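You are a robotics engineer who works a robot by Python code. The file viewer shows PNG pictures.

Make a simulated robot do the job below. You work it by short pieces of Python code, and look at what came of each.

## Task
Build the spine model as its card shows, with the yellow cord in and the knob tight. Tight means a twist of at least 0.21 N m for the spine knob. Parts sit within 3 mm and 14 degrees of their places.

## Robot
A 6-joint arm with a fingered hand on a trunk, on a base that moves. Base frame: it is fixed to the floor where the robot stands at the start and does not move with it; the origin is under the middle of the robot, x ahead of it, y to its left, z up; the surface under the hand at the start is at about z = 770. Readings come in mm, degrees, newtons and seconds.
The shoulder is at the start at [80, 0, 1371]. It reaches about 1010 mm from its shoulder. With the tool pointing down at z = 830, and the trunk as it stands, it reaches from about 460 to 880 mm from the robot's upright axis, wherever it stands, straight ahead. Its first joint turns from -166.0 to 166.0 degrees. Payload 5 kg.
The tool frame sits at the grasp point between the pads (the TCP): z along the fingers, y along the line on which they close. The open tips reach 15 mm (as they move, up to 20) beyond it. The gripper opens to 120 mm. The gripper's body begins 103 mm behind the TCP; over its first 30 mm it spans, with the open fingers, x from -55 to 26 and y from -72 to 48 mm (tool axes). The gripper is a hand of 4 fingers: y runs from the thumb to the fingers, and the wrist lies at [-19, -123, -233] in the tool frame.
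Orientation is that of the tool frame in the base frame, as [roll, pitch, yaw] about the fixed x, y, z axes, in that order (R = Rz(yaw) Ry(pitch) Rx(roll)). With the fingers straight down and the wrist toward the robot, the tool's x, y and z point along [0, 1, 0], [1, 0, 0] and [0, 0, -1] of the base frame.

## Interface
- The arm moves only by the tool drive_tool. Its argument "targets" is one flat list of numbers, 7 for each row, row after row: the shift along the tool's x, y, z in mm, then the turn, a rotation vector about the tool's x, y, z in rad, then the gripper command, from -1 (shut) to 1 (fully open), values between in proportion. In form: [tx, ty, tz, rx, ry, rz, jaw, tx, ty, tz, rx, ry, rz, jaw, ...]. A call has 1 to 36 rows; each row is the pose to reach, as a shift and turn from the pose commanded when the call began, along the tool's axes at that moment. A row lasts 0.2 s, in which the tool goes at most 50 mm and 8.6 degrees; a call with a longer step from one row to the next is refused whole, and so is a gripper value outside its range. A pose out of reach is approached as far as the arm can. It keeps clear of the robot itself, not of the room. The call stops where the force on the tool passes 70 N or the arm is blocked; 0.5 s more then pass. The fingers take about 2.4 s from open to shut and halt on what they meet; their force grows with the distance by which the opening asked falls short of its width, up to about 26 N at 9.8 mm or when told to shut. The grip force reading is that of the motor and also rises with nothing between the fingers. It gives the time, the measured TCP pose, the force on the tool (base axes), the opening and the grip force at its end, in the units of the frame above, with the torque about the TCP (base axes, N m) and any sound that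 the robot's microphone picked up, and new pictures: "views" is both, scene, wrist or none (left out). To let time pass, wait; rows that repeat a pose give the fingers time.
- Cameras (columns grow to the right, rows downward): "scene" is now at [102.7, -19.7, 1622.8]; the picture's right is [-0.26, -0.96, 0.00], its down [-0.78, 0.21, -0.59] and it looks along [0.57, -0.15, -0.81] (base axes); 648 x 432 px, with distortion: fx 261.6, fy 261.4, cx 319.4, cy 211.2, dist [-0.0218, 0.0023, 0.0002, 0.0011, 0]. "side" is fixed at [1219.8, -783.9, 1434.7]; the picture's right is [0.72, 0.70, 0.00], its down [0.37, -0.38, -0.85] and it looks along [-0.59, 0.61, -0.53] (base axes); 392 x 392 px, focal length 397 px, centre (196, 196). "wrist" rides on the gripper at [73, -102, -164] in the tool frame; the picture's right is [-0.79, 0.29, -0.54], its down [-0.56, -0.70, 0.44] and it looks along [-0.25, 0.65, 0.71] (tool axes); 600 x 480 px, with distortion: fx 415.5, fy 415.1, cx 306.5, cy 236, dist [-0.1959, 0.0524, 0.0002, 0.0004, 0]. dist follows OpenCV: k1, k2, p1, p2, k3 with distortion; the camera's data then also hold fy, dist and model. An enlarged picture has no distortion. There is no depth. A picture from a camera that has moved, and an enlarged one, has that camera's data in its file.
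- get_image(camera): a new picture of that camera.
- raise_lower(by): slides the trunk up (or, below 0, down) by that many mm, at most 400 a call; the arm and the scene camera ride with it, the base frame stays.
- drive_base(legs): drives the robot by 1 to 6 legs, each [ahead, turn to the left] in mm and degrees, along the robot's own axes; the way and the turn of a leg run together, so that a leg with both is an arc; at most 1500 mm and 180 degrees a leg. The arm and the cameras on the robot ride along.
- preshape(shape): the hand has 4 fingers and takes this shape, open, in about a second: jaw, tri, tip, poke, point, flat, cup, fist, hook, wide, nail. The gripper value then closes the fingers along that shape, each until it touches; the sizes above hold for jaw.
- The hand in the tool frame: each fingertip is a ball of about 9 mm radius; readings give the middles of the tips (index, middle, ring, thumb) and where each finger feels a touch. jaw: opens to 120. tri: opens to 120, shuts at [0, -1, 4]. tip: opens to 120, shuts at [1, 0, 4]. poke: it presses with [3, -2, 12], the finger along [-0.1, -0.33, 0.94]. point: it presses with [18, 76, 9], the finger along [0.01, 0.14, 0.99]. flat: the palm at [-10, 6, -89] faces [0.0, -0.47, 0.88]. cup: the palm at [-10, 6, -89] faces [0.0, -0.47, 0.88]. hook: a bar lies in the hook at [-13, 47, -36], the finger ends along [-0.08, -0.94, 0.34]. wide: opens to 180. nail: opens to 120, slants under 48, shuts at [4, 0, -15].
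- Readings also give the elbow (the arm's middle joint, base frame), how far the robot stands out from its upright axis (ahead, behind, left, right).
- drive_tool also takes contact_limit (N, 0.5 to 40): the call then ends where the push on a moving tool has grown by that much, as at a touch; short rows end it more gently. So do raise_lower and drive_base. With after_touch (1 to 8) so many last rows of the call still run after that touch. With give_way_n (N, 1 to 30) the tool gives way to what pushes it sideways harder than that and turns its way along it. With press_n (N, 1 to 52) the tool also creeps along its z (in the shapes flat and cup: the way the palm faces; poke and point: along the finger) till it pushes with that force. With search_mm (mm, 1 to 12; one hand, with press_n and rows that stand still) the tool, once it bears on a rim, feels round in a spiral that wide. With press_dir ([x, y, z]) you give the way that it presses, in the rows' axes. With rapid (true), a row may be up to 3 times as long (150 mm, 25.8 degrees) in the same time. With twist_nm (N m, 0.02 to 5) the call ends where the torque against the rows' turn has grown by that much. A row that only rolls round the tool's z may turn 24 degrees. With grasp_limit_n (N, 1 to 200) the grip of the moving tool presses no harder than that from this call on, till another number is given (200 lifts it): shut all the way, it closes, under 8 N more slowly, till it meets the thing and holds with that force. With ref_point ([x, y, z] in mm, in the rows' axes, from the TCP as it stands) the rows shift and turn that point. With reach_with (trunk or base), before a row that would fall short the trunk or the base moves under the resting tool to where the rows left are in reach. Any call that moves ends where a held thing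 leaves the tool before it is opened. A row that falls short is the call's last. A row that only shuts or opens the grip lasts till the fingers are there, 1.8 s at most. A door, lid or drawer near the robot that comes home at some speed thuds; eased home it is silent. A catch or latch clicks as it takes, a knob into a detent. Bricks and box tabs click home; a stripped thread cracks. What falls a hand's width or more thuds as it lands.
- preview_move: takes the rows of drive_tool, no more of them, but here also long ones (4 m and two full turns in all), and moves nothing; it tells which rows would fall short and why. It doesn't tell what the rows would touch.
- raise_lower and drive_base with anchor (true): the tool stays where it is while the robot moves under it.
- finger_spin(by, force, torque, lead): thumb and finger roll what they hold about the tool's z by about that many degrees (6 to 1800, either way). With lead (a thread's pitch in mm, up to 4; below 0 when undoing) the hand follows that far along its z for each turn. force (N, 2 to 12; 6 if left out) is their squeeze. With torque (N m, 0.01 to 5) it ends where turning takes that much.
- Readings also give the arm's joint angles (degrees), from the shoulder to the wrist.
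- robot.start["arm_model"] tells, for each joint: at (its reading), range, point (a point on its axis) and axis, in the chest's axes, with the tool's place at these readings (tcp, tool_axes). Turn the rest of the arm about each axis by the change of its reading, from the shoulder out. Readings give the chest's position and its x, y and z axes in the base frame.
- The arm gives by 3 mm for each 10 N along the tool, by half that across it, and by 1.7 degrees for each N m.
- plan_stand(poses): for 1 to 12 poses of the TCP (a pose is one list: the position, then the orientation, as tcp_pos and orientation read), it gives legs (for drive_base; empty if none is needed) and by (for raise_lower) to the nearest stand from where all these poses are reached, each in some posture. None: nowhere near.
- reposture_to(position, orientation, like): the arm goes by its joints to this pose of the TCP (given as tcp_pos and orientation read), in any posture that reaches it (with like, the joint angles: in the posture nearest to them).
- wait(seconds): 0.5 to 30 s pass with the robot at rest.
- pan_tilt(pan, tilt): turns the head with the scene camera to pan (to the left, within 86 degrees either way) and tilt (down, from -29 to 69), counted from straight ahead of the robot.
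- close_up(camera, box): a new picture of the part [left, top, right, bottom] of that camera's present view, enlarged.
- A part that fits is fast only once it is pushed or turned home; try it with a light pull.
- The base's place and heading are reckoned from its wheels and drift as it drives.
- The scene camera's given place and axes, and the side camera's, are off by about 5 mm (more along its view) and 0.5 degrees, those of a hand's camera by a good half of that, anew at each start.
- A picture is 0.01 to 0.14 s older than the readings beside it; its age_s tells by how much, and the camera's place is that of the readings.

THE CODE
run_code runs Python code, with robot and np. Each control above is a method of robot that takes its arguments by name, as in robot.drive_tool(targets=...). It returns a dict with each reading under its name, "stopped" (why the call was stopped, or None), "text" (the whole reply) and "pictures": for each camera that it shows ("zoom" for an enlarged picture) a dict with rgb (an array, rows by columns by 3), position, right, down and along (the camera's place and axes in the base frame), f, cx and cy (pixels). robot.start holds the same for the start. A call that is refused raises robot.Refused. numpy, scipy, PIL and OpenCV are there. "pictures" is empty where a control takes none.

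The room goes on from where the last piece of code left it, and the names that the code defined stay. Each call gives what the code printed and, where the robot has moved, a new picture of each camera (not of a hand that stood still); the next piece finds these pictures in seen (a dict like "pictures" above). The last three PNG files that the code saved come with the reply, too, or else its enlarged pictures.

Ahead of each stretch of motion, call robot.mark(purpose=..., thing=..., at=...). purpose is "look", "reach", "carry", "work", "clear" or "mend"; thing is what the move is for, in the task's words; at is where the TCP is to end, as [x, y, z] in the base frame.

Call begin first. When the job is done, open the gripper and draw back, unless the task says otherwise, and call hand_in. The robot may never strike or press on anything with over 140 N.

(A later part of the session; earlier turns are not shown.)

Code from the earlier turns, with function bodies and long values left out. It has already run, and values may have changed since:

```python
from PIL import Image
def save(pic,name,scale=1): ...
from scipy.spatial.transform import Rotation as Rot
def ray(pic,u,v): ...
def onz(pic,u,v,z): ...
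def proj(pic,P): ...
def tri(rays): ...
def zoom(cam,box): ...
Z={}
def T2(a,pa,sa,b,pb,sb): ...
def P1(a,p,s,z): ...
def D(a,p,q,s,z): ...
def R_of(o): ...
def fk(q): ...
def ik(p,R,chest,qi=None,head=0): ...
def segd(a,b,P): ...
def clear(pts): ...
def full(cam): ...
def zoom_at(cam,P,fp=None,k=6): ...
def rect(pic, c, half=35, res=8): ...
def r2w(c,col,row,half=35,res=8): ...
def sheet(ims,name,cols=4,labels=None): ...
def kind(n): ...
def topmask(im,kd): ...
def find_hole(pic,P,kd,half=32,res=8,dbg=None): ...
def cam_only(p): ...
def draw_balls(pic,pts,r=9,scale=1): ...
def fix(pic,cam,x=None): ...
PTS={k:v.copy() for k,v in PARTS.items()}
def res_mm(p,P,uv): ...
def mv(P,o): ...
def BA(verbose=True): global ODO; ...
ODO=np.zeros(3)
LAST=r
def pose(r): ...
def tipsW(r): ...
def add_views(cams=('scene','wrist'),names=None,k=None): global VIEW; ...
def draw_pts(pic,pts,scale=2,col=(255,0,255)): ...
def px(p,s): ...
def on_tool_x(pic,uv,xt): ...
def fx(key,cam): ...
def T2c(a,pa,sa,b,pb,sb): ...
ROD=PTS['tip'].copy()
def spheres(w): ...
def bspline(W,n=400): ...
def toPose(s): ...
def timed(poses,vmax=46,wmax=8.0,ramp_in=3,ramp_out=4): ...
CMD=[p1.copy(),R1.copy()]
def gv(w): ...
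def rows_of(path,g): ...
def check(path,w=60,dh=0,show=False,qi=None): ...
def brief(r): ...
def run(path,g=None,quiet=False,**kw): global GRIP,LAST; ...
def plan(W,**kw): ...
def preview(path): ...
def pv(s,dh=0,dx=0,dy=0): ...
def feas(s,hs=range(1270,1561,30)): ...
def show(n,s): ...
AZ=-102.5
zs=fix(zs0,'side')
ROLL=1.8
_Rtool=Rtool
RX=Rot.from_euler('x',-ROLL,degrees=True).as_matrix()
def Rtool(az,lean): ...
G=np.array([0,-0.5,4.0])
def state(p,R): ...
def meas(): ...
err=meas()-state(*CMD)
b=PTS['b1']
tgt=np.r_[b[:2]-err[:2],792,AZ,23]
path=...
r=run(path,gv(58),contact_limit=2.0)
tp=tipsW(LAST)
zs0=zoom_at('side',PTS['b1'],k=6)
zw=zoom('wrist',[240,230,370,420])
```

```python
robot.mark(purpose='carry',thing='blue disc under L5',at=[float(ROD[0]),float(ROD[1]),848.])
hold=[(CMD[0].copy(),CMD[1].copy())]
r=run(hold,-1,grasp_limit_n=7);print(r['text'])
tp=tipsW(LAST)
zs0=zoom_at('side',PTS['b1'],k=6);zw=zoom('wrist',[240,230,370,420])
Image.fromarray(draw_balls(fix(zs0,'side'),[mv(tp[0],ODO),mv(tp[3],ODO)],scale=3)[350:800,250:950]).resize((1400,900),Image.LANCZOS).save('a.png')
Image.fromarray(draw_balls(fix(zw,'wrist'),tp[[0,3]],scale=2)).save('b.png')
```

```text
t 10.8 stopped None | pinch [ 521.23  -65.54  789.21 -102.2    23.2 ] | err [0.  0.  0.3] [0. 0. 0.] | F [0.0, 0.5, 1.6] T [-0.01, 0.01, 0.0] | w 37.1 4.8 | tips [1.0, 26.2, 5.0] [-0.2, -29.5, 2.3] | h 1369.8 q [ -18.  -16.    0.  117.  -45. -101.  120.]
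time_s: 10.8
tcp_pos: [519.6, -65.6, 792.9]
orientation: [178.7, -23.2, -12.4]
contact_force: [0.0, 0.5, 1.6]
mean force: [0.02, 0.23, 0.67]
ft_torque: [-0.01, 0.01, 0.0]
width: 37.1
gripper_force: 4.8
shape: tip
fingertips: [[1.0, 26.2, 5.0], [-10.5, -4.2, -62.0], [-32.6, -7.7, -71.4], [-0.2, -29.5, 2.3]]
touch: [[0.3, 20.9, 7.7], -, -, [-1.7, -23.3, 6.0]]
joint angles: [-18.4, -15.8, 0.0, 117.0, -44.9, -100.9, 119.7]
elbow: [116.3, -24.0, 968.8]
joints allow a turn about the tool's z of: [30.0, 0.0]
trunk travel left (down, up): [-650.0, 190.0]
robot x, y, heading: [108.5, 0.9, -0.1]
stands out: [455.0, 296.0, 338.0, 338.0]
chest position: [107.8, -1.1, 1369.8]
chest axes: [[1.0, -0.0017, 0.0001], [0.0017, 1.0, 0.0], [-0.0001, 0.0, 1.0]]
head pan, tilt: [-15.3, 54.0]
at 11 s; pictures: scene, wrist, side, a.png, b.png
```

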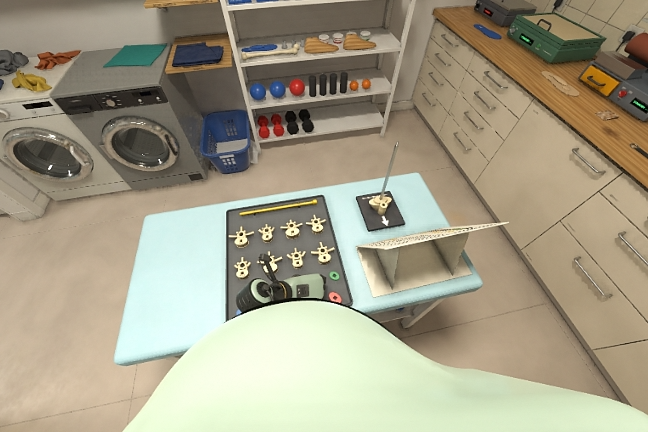

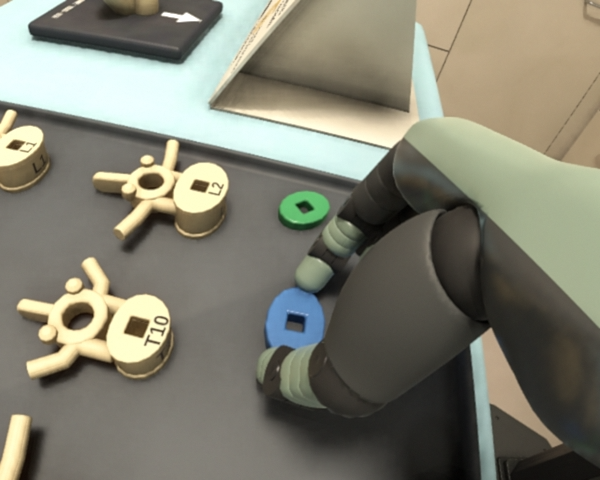

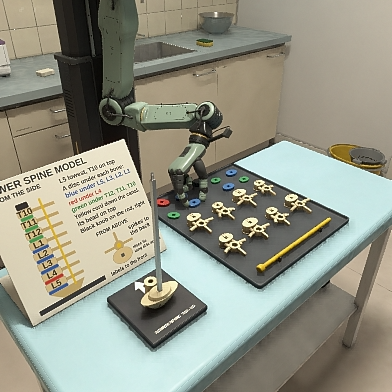

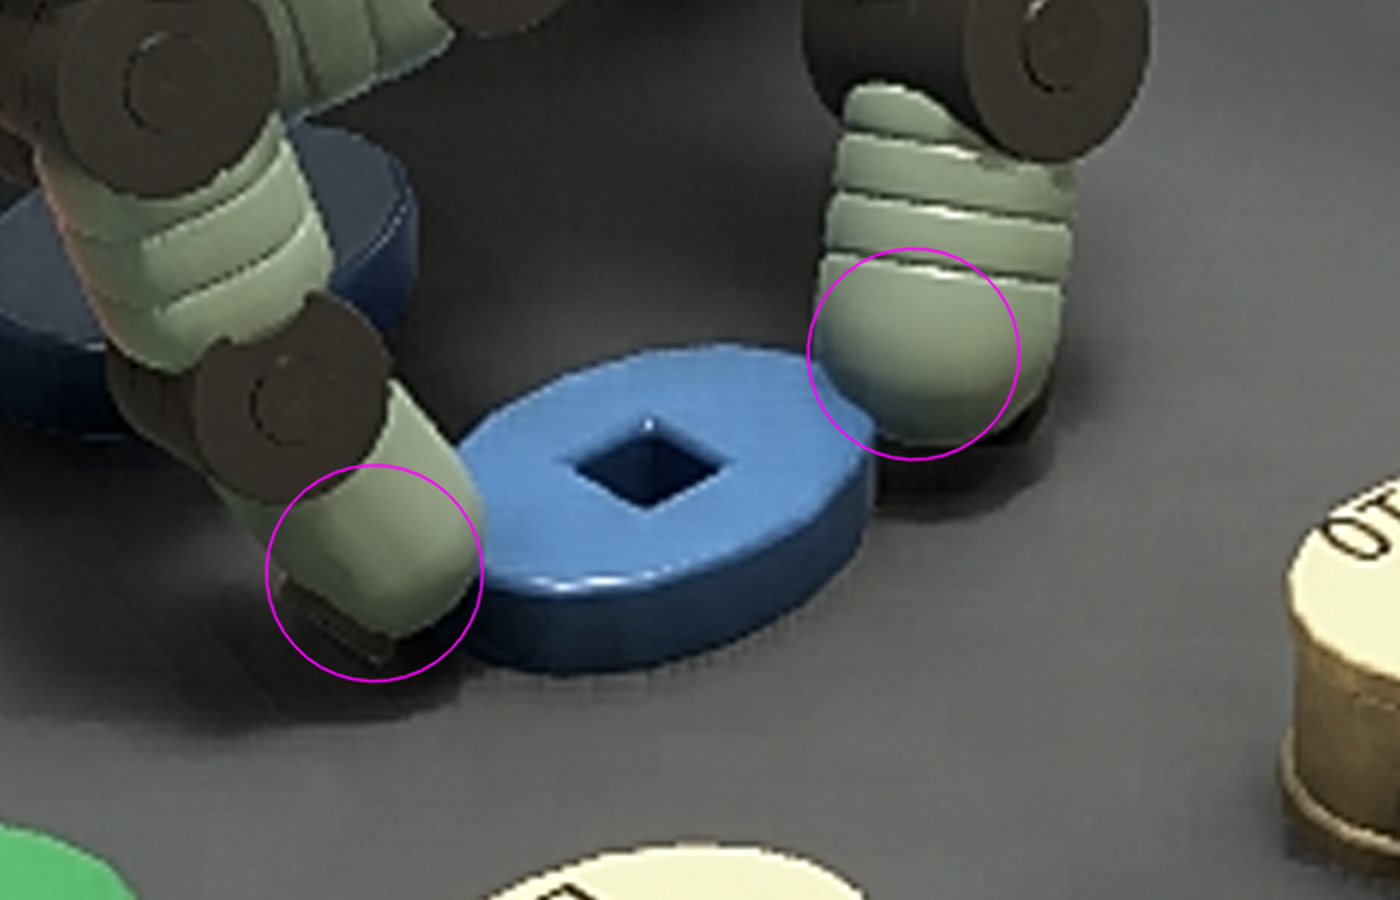

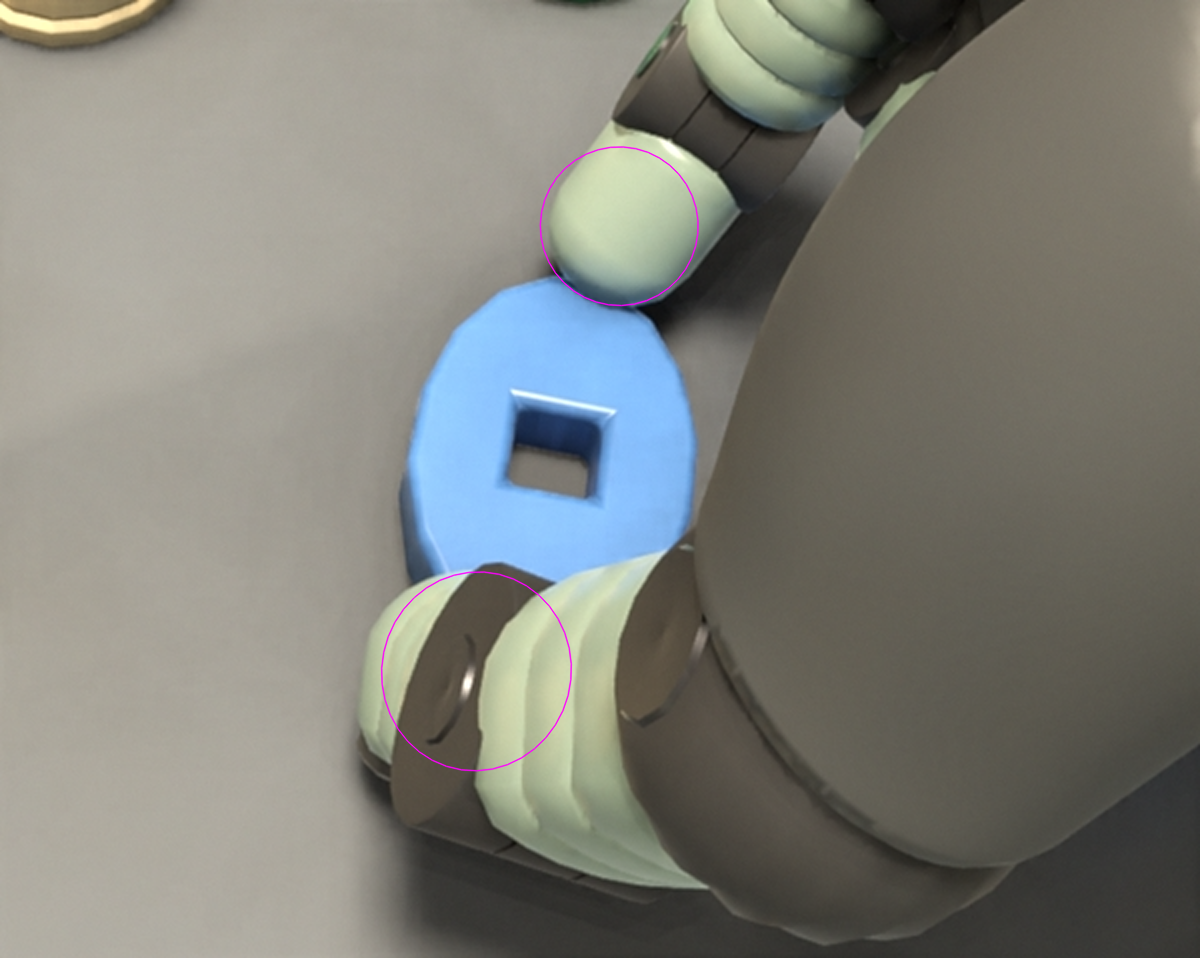

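```python
def trunk(by,**kw):
    global LAST
    h0=LAST['chest position'][2]
    r=robot.raise_lower(by=float(by),**kw);LAST=r
    if r['stopped']: CMD[:]=pose(r)
    elif not kw.get('anchor'): CMD[0]=CMD[0]+[0,0,r['chest position'][2]-h0]
    brief(r);return r
r=trunk(20);print(r.get('touch'))
tp=tipsW(LAST)
zs0=zoom_at('side',PTS['b1']+[0,0,20],k=6);zw=zoom('wrist',[240,230,370,420])
Image.fromarray(draw_balls(fix(zs0,'side'),[mv(tp[0],ODO),mv(tp[3],ODO)],scale=3)[350:800,250:950]).resize((1400,900),Image.LANCZOS).save('a.png')
Image.fromarray(draw_balls(fix(zw,'wrist'),tp[[0,3]],scale=2)).save('b.png')
```

```text
t 11.7 stopped None | pinch [ 522.42  -65.55  808.91 -102.18   23.1 ] | err [ 1.2  0.  -1. ] [-0.16  0.14  0.02] | F [0.6, -0.5, 0.2] T [0.03, -0.03, 0.0] | w 32.9 3.0 | tips [0.8, 22.4, 3.9] [0.1, -27.8, 3.6] | h 1390.8 q [ -18.  -16.    0.  117.  -45. -101.  120.]
[[-4.6, 23.1, 14.0], None, None, [-2.0, -21.0, 7.6]]
at 12 s; pictures: scene, wrist, side, a.png, b.png
```

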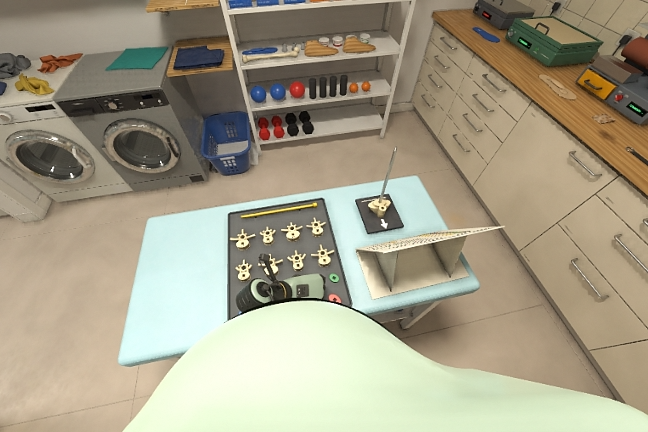

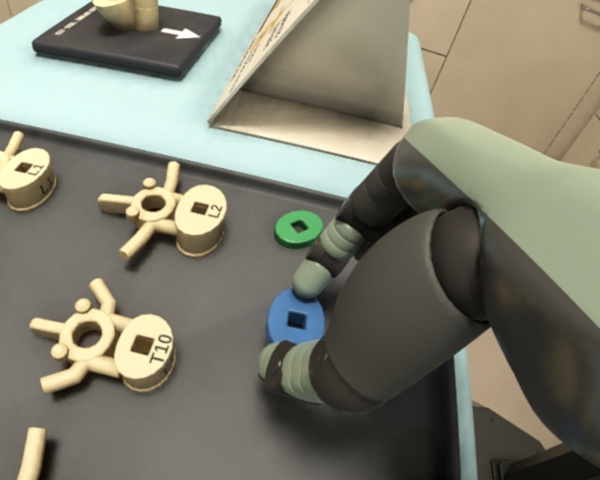

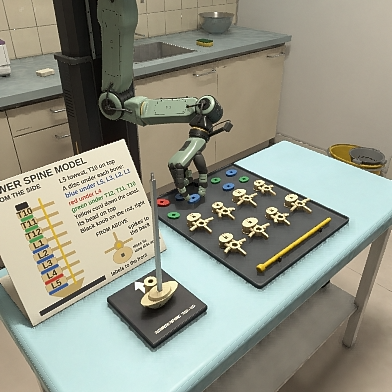

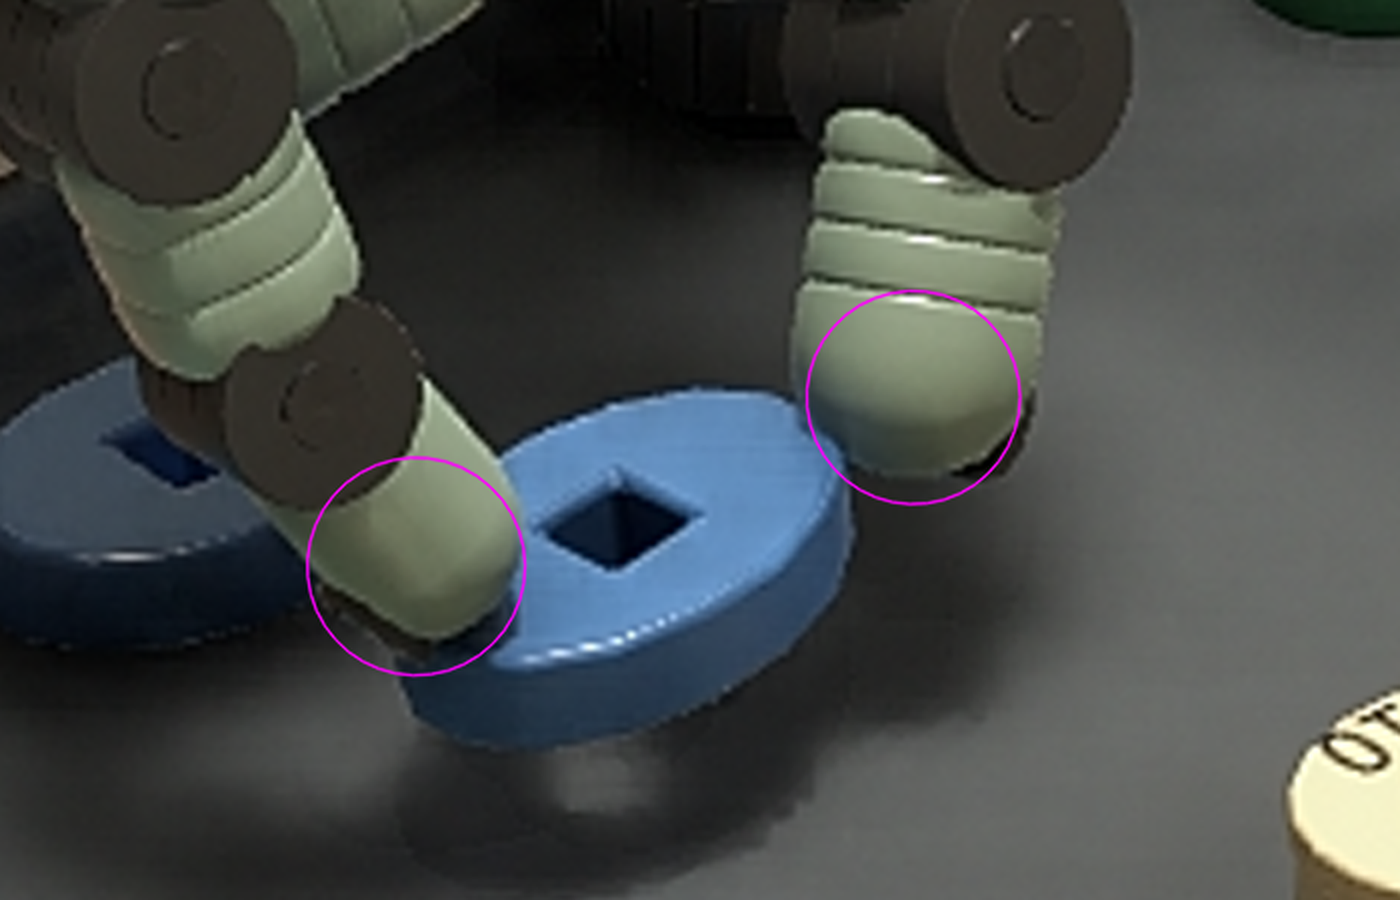

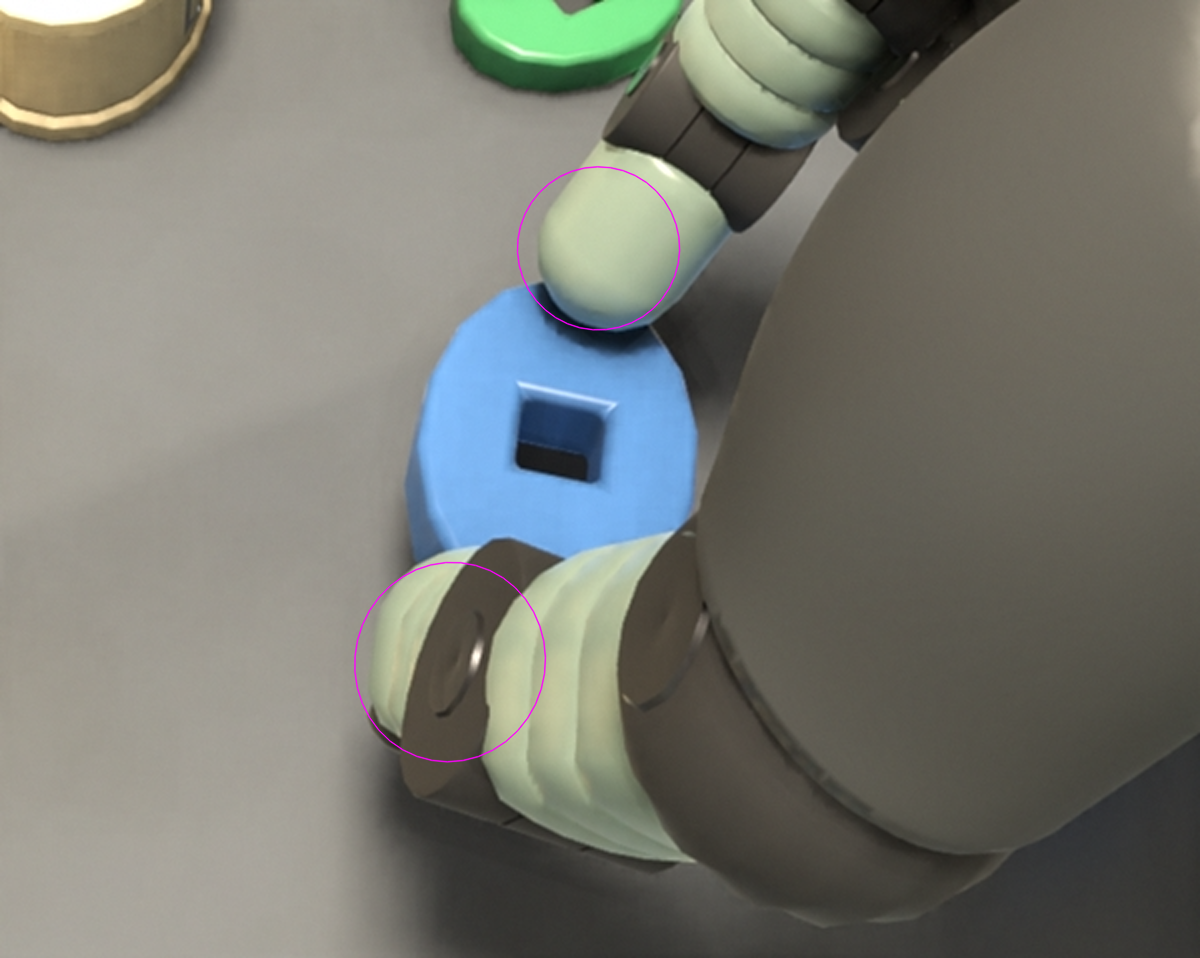

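```python
robot.mark(purpose='mend',thing='blue disc under L5',at=[519.6,-65.6,795.])
s=state(*CMD)
r=run([toPose(np.r_[s[:2],z,s[3:]]) for z in [806,802,798,796,794.5,793,792,791]],contact_limit=2.0)
s=state(*CMD)
r=run([toPose(s)],gv(52))
r=run([toPose(s+[0,0,dz,0,0]) for dz in (6,14,20)],gv(60))
r=robot.preshape(shape='nail');LAST=r;GRIP=1.0;print(r['text'])
save(zoom_at('side',PTS['b1']+[0,0,35],k=4),'a.png',3)
```

```text
t 13.7 stopped stopped in row 7: the force on the tool changed by as much as was asked; the commanded pose now lies on the row's line, as far along as the tool got | pinch [ 521.41  -65.98  792.6  -102.22   23.  ] | err [0. 0. 0.] [0. 0. 0.] | F [-0.2, 0.2, -0.2] T [-0.04, -0.02, -0.04] | w 34.0 3.6 | tips [0.8, 22.2, 4.5] [0.4, -26.8, 2.8] | h 1390.8 q [-19. -16.   0. 114. -45. -99. 122.]
t 14.4 stopped None | pinch [ 521.41  -65.98  792.4  -102.22   23.  ] | err [ 0.    0.02 -0.2 ] [-0.27  0.06  0.  ] | F [-0.1, 0.3, -0.5] T [0.03, -0.01, 0.03] | w 47.5 0.1 | tips [0.4, 33.1, 4.8] [-0.2, -33.9, 3.4] | h 1390.7 q [-19. -16.   0. 114. -45. -99. 122.]
t 15.4 stopped None | pinch [ 522.61  -65.78  812.2  -102.22   23.  ] | err [ 1.2   0.22 -0.4 ] [-0.27  0.06  0.  ] | F [-0.3, -0.5, 0.5] T [0.01, 0.01, 0.01] | w 58.9 0.0 | tips [-0.2, 38.9, 4.6] [-0.3, -40.2, 2.9] | h 1390.8 q [ -19.  -16.    0.  117.  -45. -102.  119.]
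time_s: 16.3
tcp_pos: [521.0, -65.8, 815.8]
orientation: [177.9, -23.0, -12.1]
contact_force: [0.0, 0.1, -0.5]
ft_torque: [0.0, 0.0, -0.01]
width: 111.7
gripper_force: 0.1
shape: nail
fingertips: [[0.6, 67.6, 3.2], [-10.7, -4.4, -55.8], [-32.7, -8.0, -65.7], [0.5, -68.8, 2.9]]
joint angles: [-18.7, -15.6, 0.0, 117.2, -45.4, -101.7, 119.3]
elbow: [120.9, -25.8, 987.0]
trunk travel left (down, up): [-670.0, 170.0]
robot x, y, heading: [108.5, 0.9, -0.1]
stands out: [455.0, 296.0, 338.0, 338.0]
chest position: [107.6, -0.8, 1390.8]
chest axes: [[1.0, -0.0017, 0.0], [0.0017, 1.0, 0.0], [0.0, 0.0, 1.0]]
head pan, tilt: [-15.3, 54.0]
at 17 s; pictures: scene, wrist, side, a.png
```

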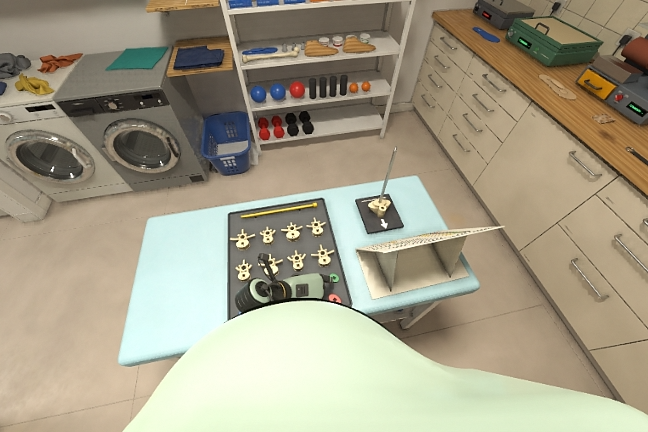

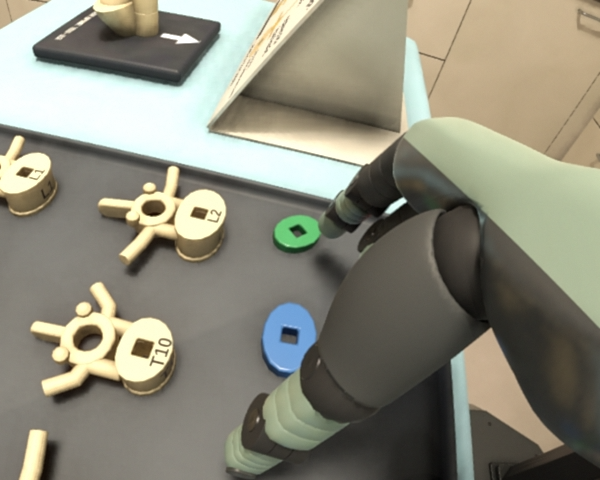

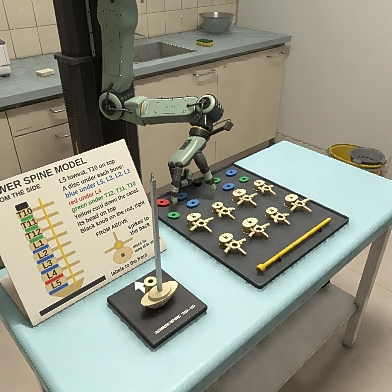

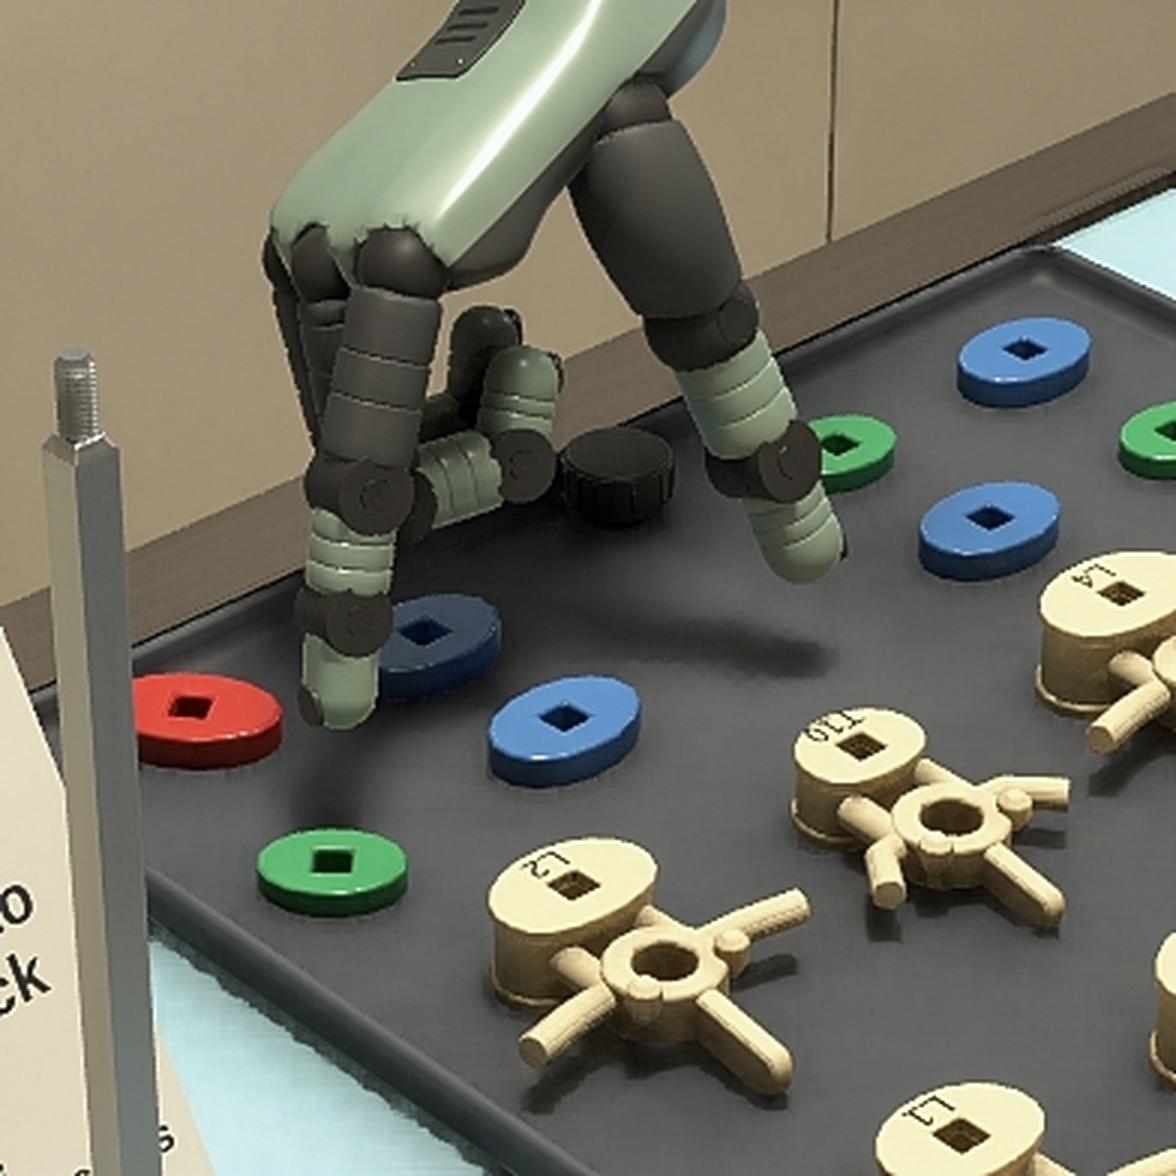

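```python
robot.mark(purpose='reach',thing='blue disc under L5',at=[519.6,-65.6,780.])
hold=[(CMD[0].copy(),CMD[1].copy())]
r=run(hold,gv(48));print(r['text'])
tp=tipsW(LAST)
zs0=zoom_at('side',PTS['b1']+[-10,0,45],k=6);zw=zoom('wrist',[240,200,390,420])
Image.fromarray(draw_balls(fix(zs0,'side'),[mv(tp[0],ODO),mv(tp[3],ODO)],scale=3)).save('a.png')
Image.fromarray(draw_balls(fix(zw,'wrist'),tp[[0,3]],scale=2)).save('b.png')
```

```text
t 18.3 stopped None | pinch [ 522.61  -65.78  812.1  -102.22   23.  ] | err [ 1.2   0.22 -0.5 ] [-0.27  0.06  0.  ] | F [1.0, -0.8, -0.2] T [0.02, -0.02, -0.01] | w 48.8 0.1 | tips [2.6, 32.9, -14.9] [1.9, -33.9, -17.1] | h 1390.8 q [ -19.  -16.    0.  117.  -45. -102.  119.]
time_s: 18.3
tcp_pos: [521.0, -65.8, 815.8]
orientation: [177.9, -23.0, -12.1]
contact_force: [1.0, -0.8, -0.2]
mean force: [-0.07, -0.05, -0.01]
ft_torque: [0.02, -0.02, -0.01]
width: 48.8
gripper_force: 0.1
shape: nail
fingertips: [[2.6, 32.9, -14.9], [-10.7, -4.4, -55.8], [-32.7, -8.0, -65.7], [1.9, -33.9, -17.1]]
joint angles: [-18.7, -15.6, 0.0, 117.2, -45.4, -101.7, 119.3]
elbow: [120.9, -25.8, 987.0]
joints allow a turn about the tool's z of: [20.0, 0.0]
trunk travel left (down, up): [-670.0, 170.0]
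robot x, y, heading: [108.5, 0.9, -0.1]
stands out: [455.0, 296.0, 338.0, 338.0]
chest position: [107.5, -0.8, 1390.8]
chest axes: [[1.0, -0.0017, 0.0], [0.0017, 1.0, 0.0], [0.0, 0.0, 1.0]]
head pan, tilt: [-15.3, 54.0]
at 18 s; pictures: scene, wrist, side, a.png, b.png
```

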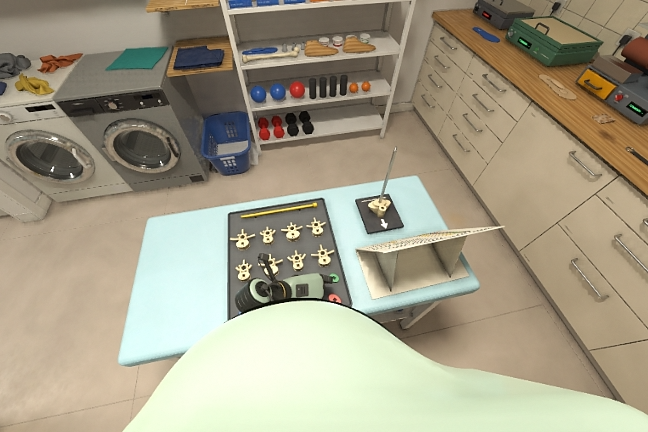

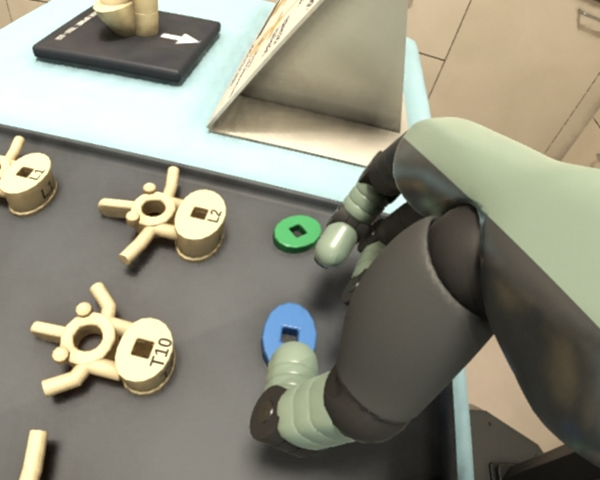

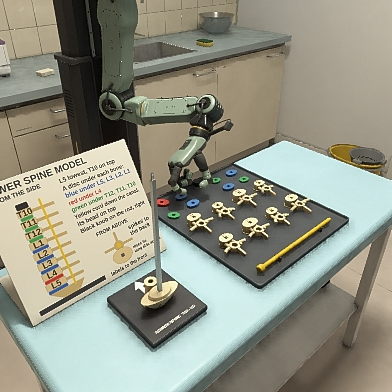

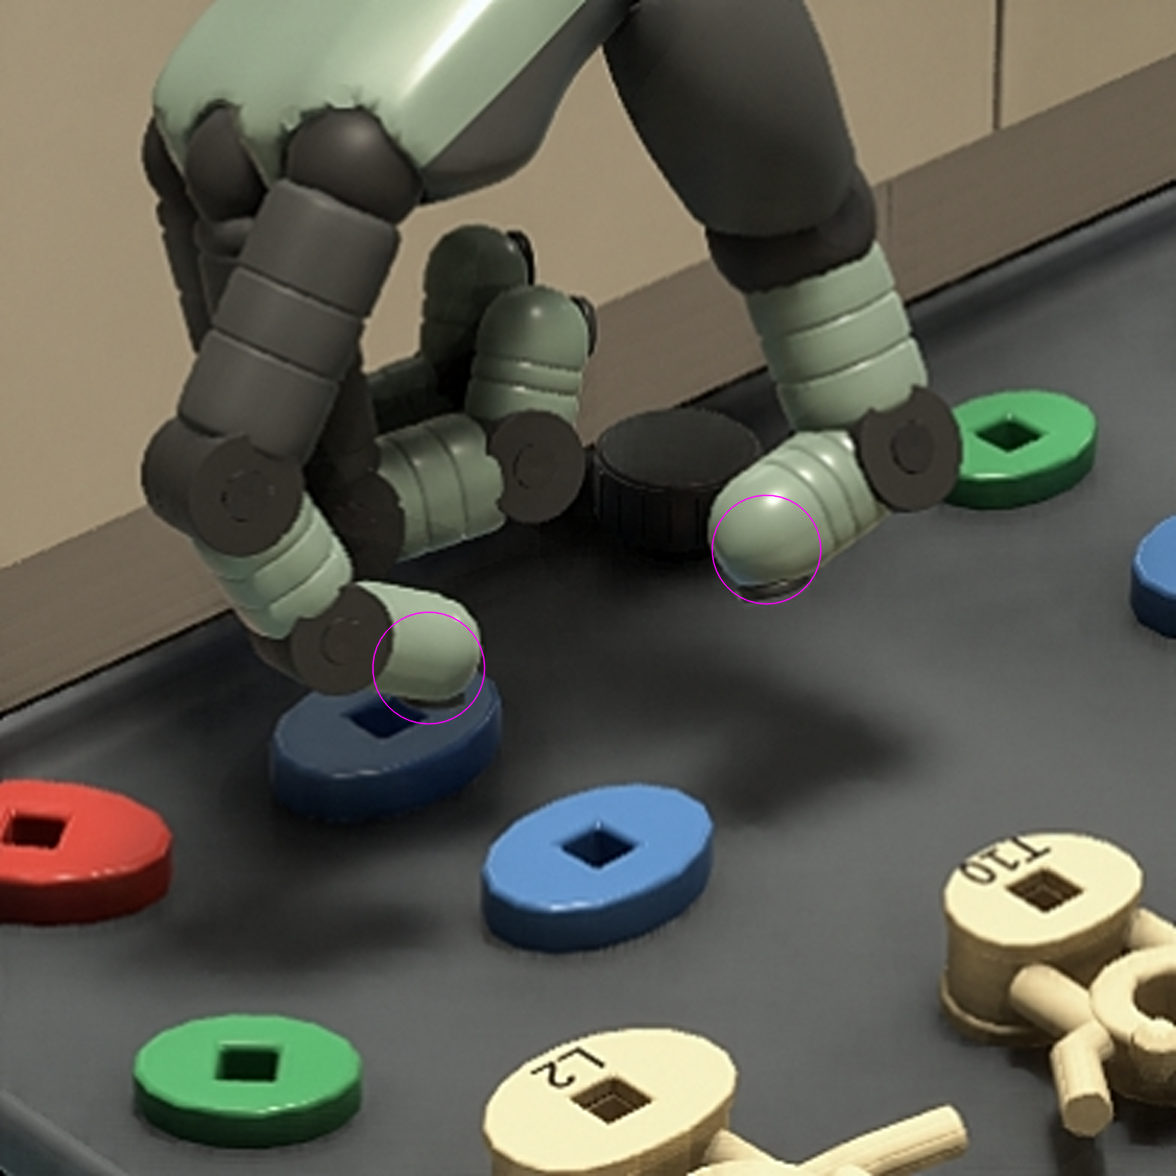

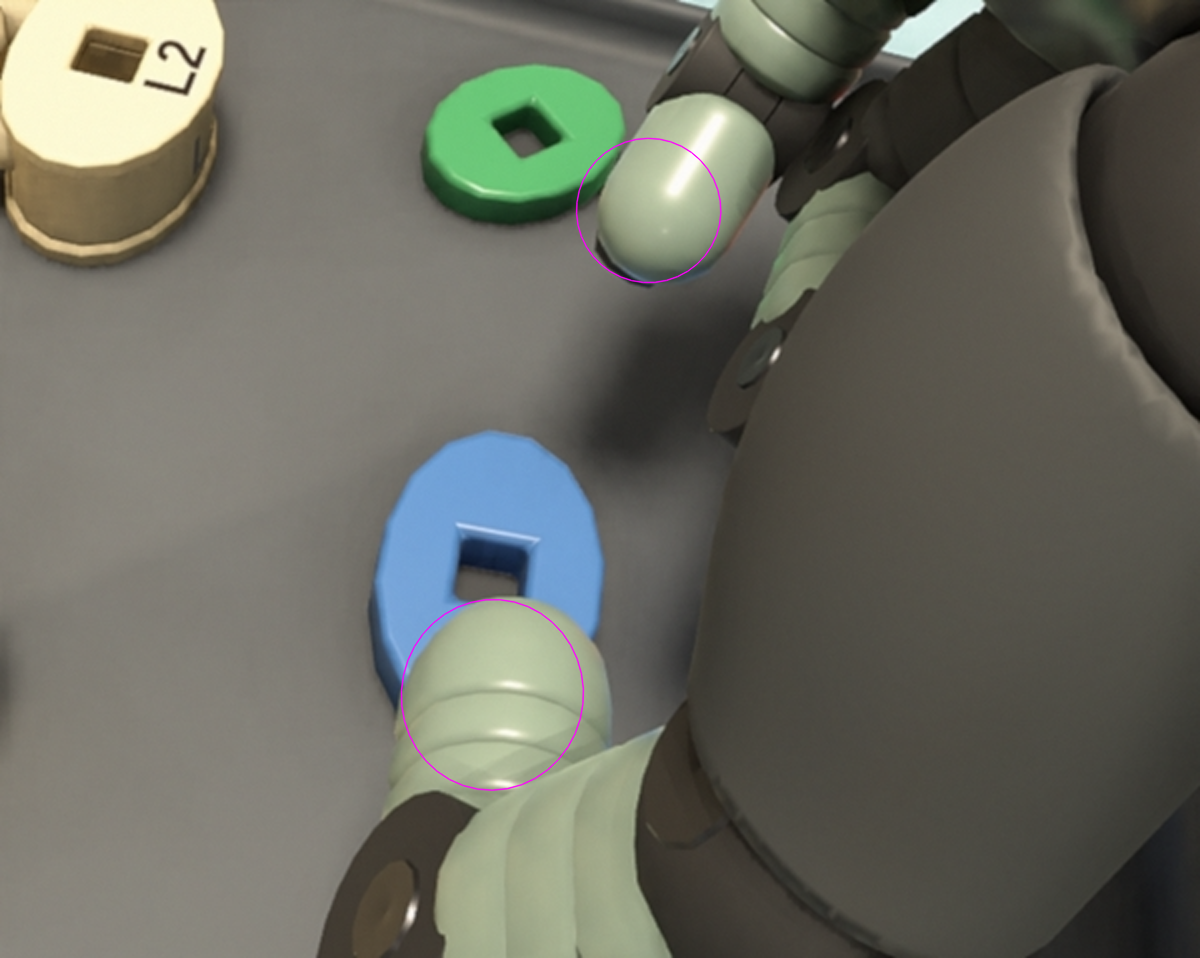

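```python
GN=np.array([2.3,-0.5,-16.0]);GT=np.array([0.3,-0.8,4.0]);G=GN
def wrist_hole(P,kd,k=4,half=32,dbg=None):
    z=zoom_at('wrist',P,fix(full('wrist'),'wrist'),k)
    return find_hole(fix(z,'wrist'),np.array(P,float),kd,half=half,dbg=dbg)
ZT=779.0  # tray top
o=wrist_hole(np.r_[PTS['b1'][:2],788.5],'blue');print(o)
zs=zoom_at('side',PTS['b1']);o2=find_hole(fix(zs,'side'),PTS['b1'],'blue');print(mv(o2['P'],-ODO),o2['yaw'])
print(meas(),state(*CMD))
b=mv(o2['P'],-ODO);AZ=-90+o2['yaw']
path=plan([[b[0]-2,b[1],818,AZ,16],[b[0],b[1],801,AZ,15]],vmax=10,wmax=3,ramp_in=1,ramp_out=2)
preview(path+[toPose(np.r_[b[:2],786,AZ,15])])
r=run(path,gv(49))
o=wrist_hole(np.r_[b[:2],788.5],'blue');print(o, tipsW(LAST)[[0,3]])
tp=tipsW(LAST)
zs0=zoom_at('side',PTS['b1']+[-10,0,15],k=6);zw=zoom('wrist',[240,200,390,420])
Image.fromarray(draw_balls(fix(zs0,'side'),[mv(tp[0],ODO),mv(tp[3],ODO)],scale=3)).save('a.png')
Image.fromarray(draw_balls(fix(zw,'wrist'),tp[[0,3]],scale=2)).save('b.png')
```

```text
None
[519.9  -67.48 788.02] -1.3147074754621144
[ 517.2   -63.87  831.4  -102.22   23.  ] [ 515.98  -64.16  831.9  -102.22   23.  ]
every row is in reach
fingertips at the last pose, as now bent (base frame): [[520.0, -101.0, 787.0], [497.0, -61.0, 822.0], [474.0, -57.0, 824.0], [521.0, -34.0, 786.0]]
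t 20.2 stopped None | pinch [519.88 -66.83 801.62 -91.33  15.1 ] | err [0.01 0.63 0.63] [-0.1  -0.1  -0.01] | F [-0.8, 0.2, -0.8] T [-0.01, 0.01, -0.03] | w 48.8 0.1 | tips [2.6, 32.9, -14.9] [2.7, -33.3, -16.4] | h 1390.8 q [-14. -16.   0. 115. -42. -95. 106.]
{'P': array([521.13, -66.81, 788.5 ]), 'yaw': np.float64(-1.630273962658535), 'size': np.float64(10.183193067376909), 'uv': array([288.66, 232.7 ])} [[ 519.41 -100.24  801.71]
 [ 521.19  -34.05  801.06]]
at 20 s; pictures: scene, wrist, side, a.png, b.png
```

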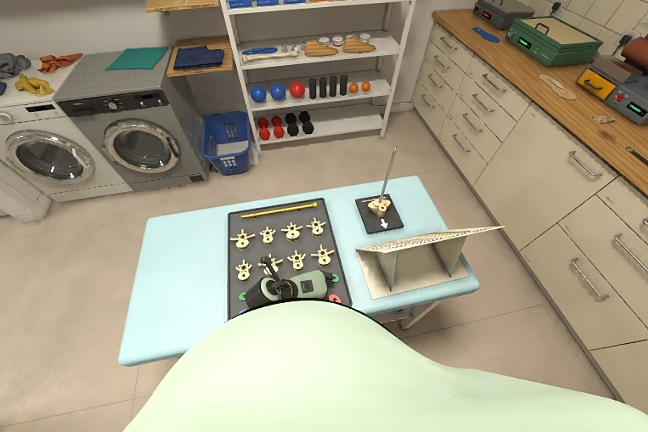

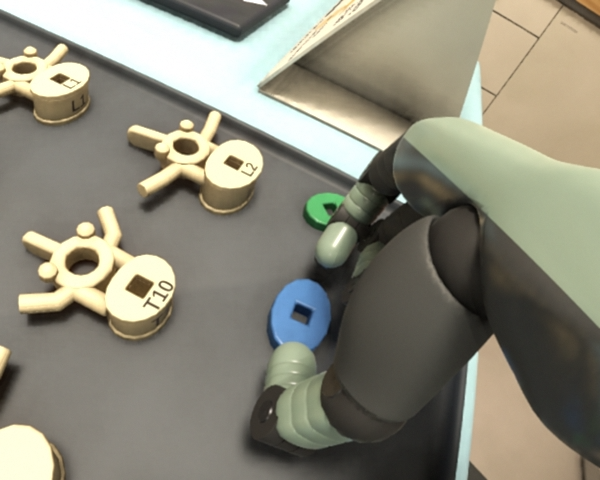

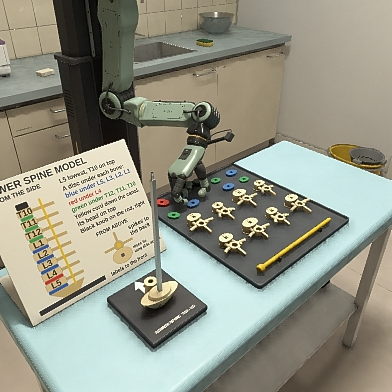

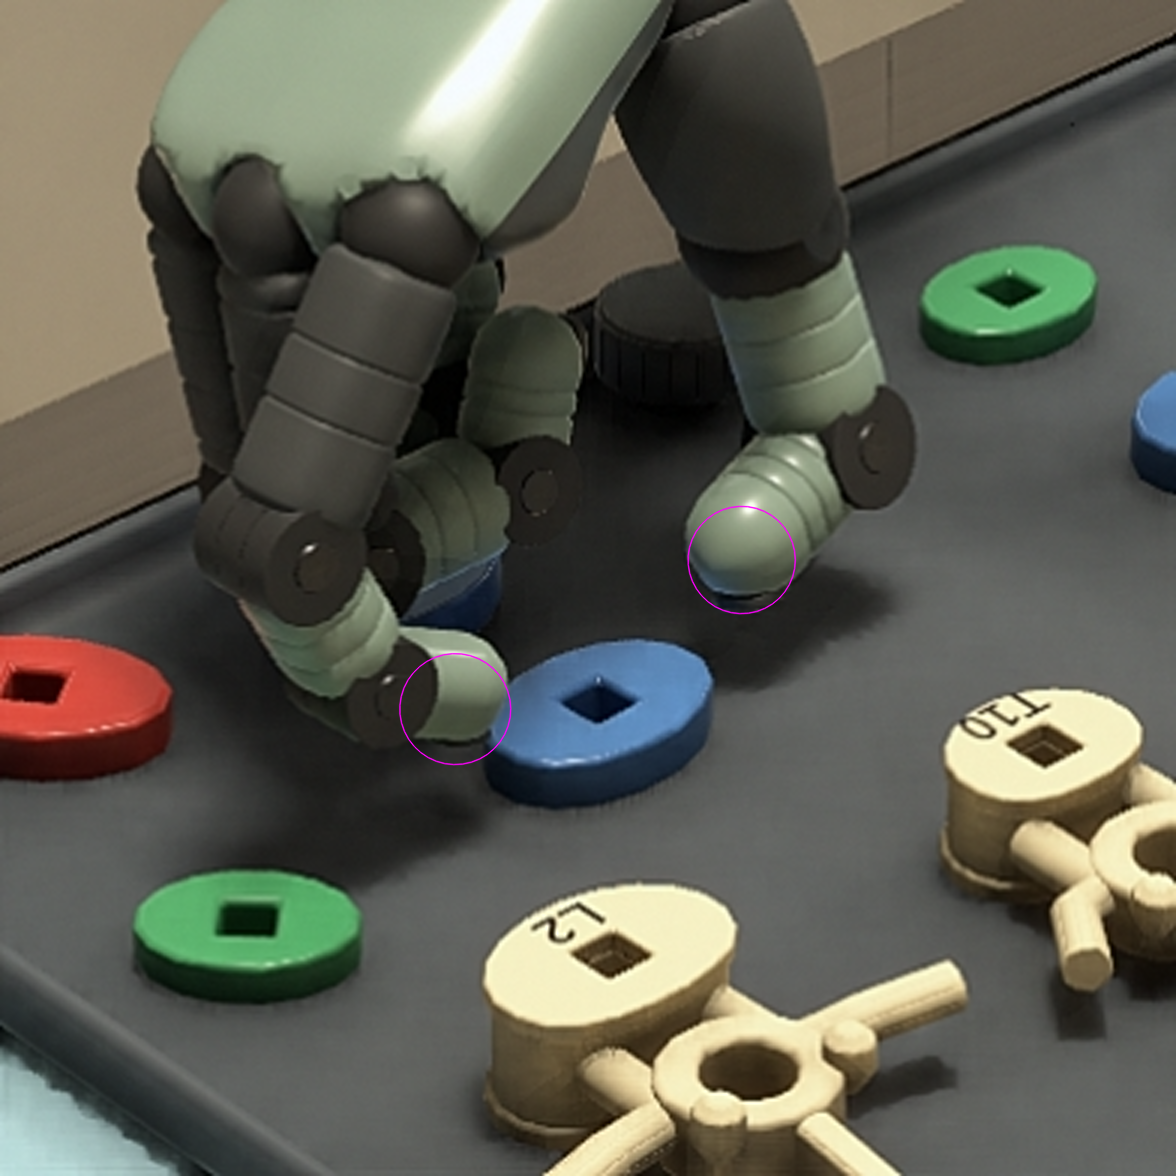

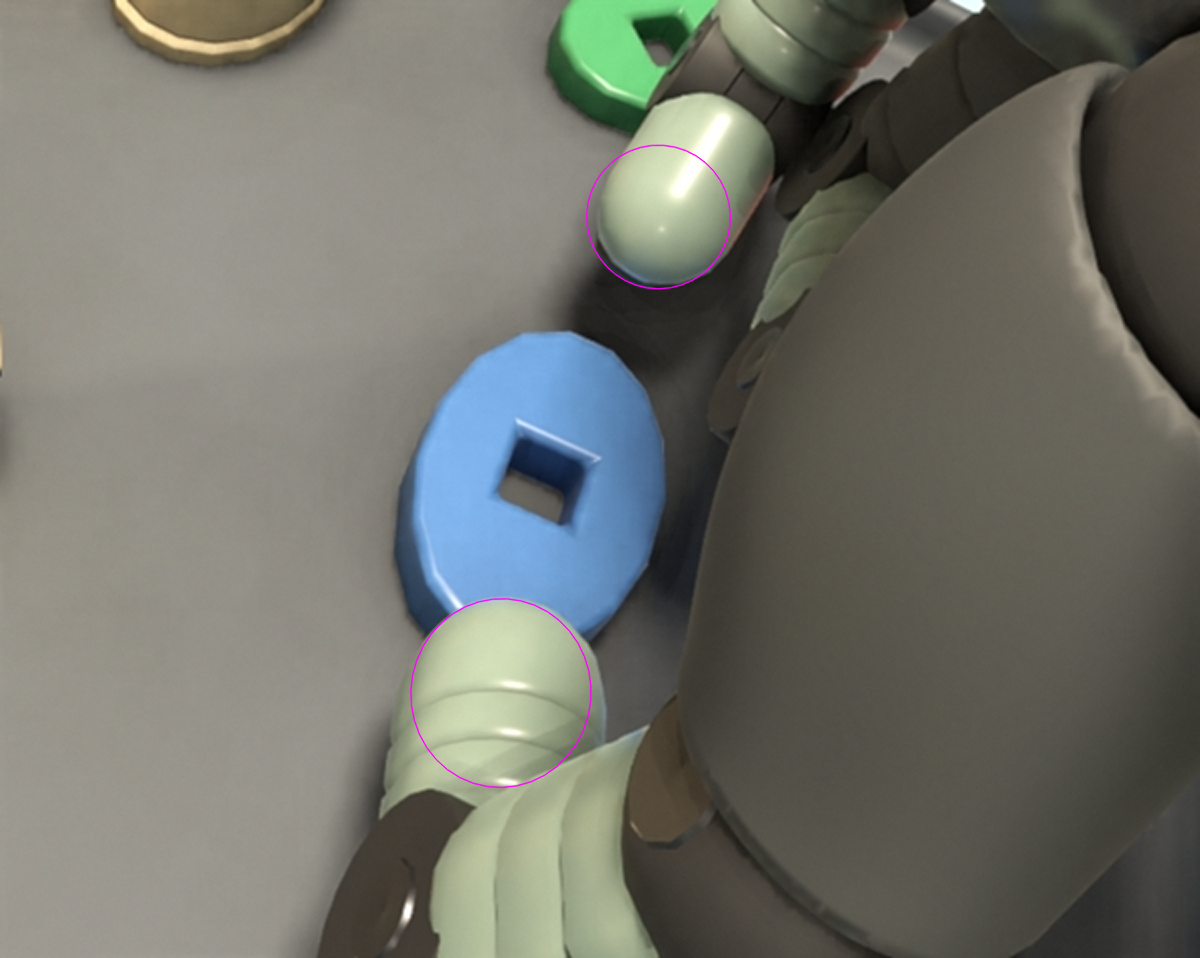

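```python
fp=full('wrist');p,R=pose(LAST);print(R.T@(fp['position']-p), R.T@fp['along'])
s=state(*CMD);s[0]+=0.5;s[1]+=0.2
r=run([toPose(np.r_[s[:2],z,s[3:]]) for z in [797,793,791,790,789,788,787,786,785,784]],contact_limit=2.5)
print(r.get('touch'),tipsW(r)[[0,3]])
robot.mark(purpose='carry',thing='blue disc under L5',at=[float(ROD[0]),float(ROD[1]),830.])
def down_dir(): return [float(a) for a in CMD[1].T@[0,0,-1.]]
r=run([(CMD[0].copy(),CMD[1].copy())],-1,grasp_limit_n=5,press_n=3,press_dir=down_dir());print(r['text'])
def look_grip(P=None):
    tp=tipsW(LAST);c=(tp[0]+tp[3])/2
    zs0=zoom_at('side',c,k=6);zw=zoom('wrist',[240,220,375,400])
    Image.fromarray(zs0['rgb'][100:290,70:330]).resize((1040,760),Image.LANCZOS).save('a.png')
    save(zw,'b.png',1.6)
look_grip()
```

```text
[  74.24 -102.28 -165.12] [-0.25  0.65  0.71]
t 22.5 stopped stopped in row 9: the force on the tool changed by as much as was asked; the commanded pose now lies on the row's line, as far along as the tool got | pinch [520.88 -66.33 788.32 -91.33  15.1 ] | err [0. 0. 0.] [0. 0. 0.] | F [-0.1, -1.4, 1.4] T [0.06, 0.03, -0.01] | w 48.8 0.1 | tips [2.6, 32.9, -14.9] [1.4, -34.5, -16.2] | h 1390.8 q [-14. -16.   0. 112. -41. -93. 107.]
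[None, None, None, [-2.3, -27.3, -5.0]] [[520.41 -99.74 788.41]
 [521.03 -32.33 787.19]]
t 24.4 stopped None | pinch [521.28 -65.65 787.22 -91.4   15.1 ] | err [ 0.4  0.7 -1.1] [ 0.1  -0.   -0.07] | F [-0.8, 0.3, 2.6] T [0.01, -0.01, -0.01] | w 40.3 4.8 | tips [3.3, 29.5, -14.1] [3.1, -29.5, -16.9] | h 1390.8 q [-14. -16.   0. 112. -41. -93. 107.]
time_s: 24.4
tcp_pos: [523.2, -66.7, 771.2]
orientation: [178.2, -15.1, -1.4]
contact_force: [-0.8, 0.3, 2.6]
ft_torque: [0.01, -0.01, -0.01]
width: 40.3
gripper_force: 4.8
shape: nail
fingertips: [[3.3, 29.5, -14.1], [-10.2, -3.8, -66.5], [-32.4, -6.0, -75.5], [3.1, -29.5, -16.9]]
touch: [[2.8, 22.6, -14.3], -, -, [1.0, -24.7, -12.6]]
joint angles: [-14.3, -15.9, 0.0, 112.1, -41.3, -93.1, 107.4]
elbow: [115.7, -22.5, 986.5]
joints allow a turn about the tool's z of: [40.0, 0.0]
trunk travel left (down, up): [-670.0, 170.0]
robot x, y, heading: [108.5, 0.9, -0.1]
stands out: [460.0, 296.0, 338.0, 338.0]
chest position: [107.3, -0.6, 1390.8]
chest axes: [[1.0, -0.0017, 0.0002], [0.0017, 1.0, -0.0002], [-0.0002, 0.0002, 1.0]]
head pan, tilt: [-15.3, 54.0]
at 24 s; pictures: scene, wrist, side, a.png, b.png
```

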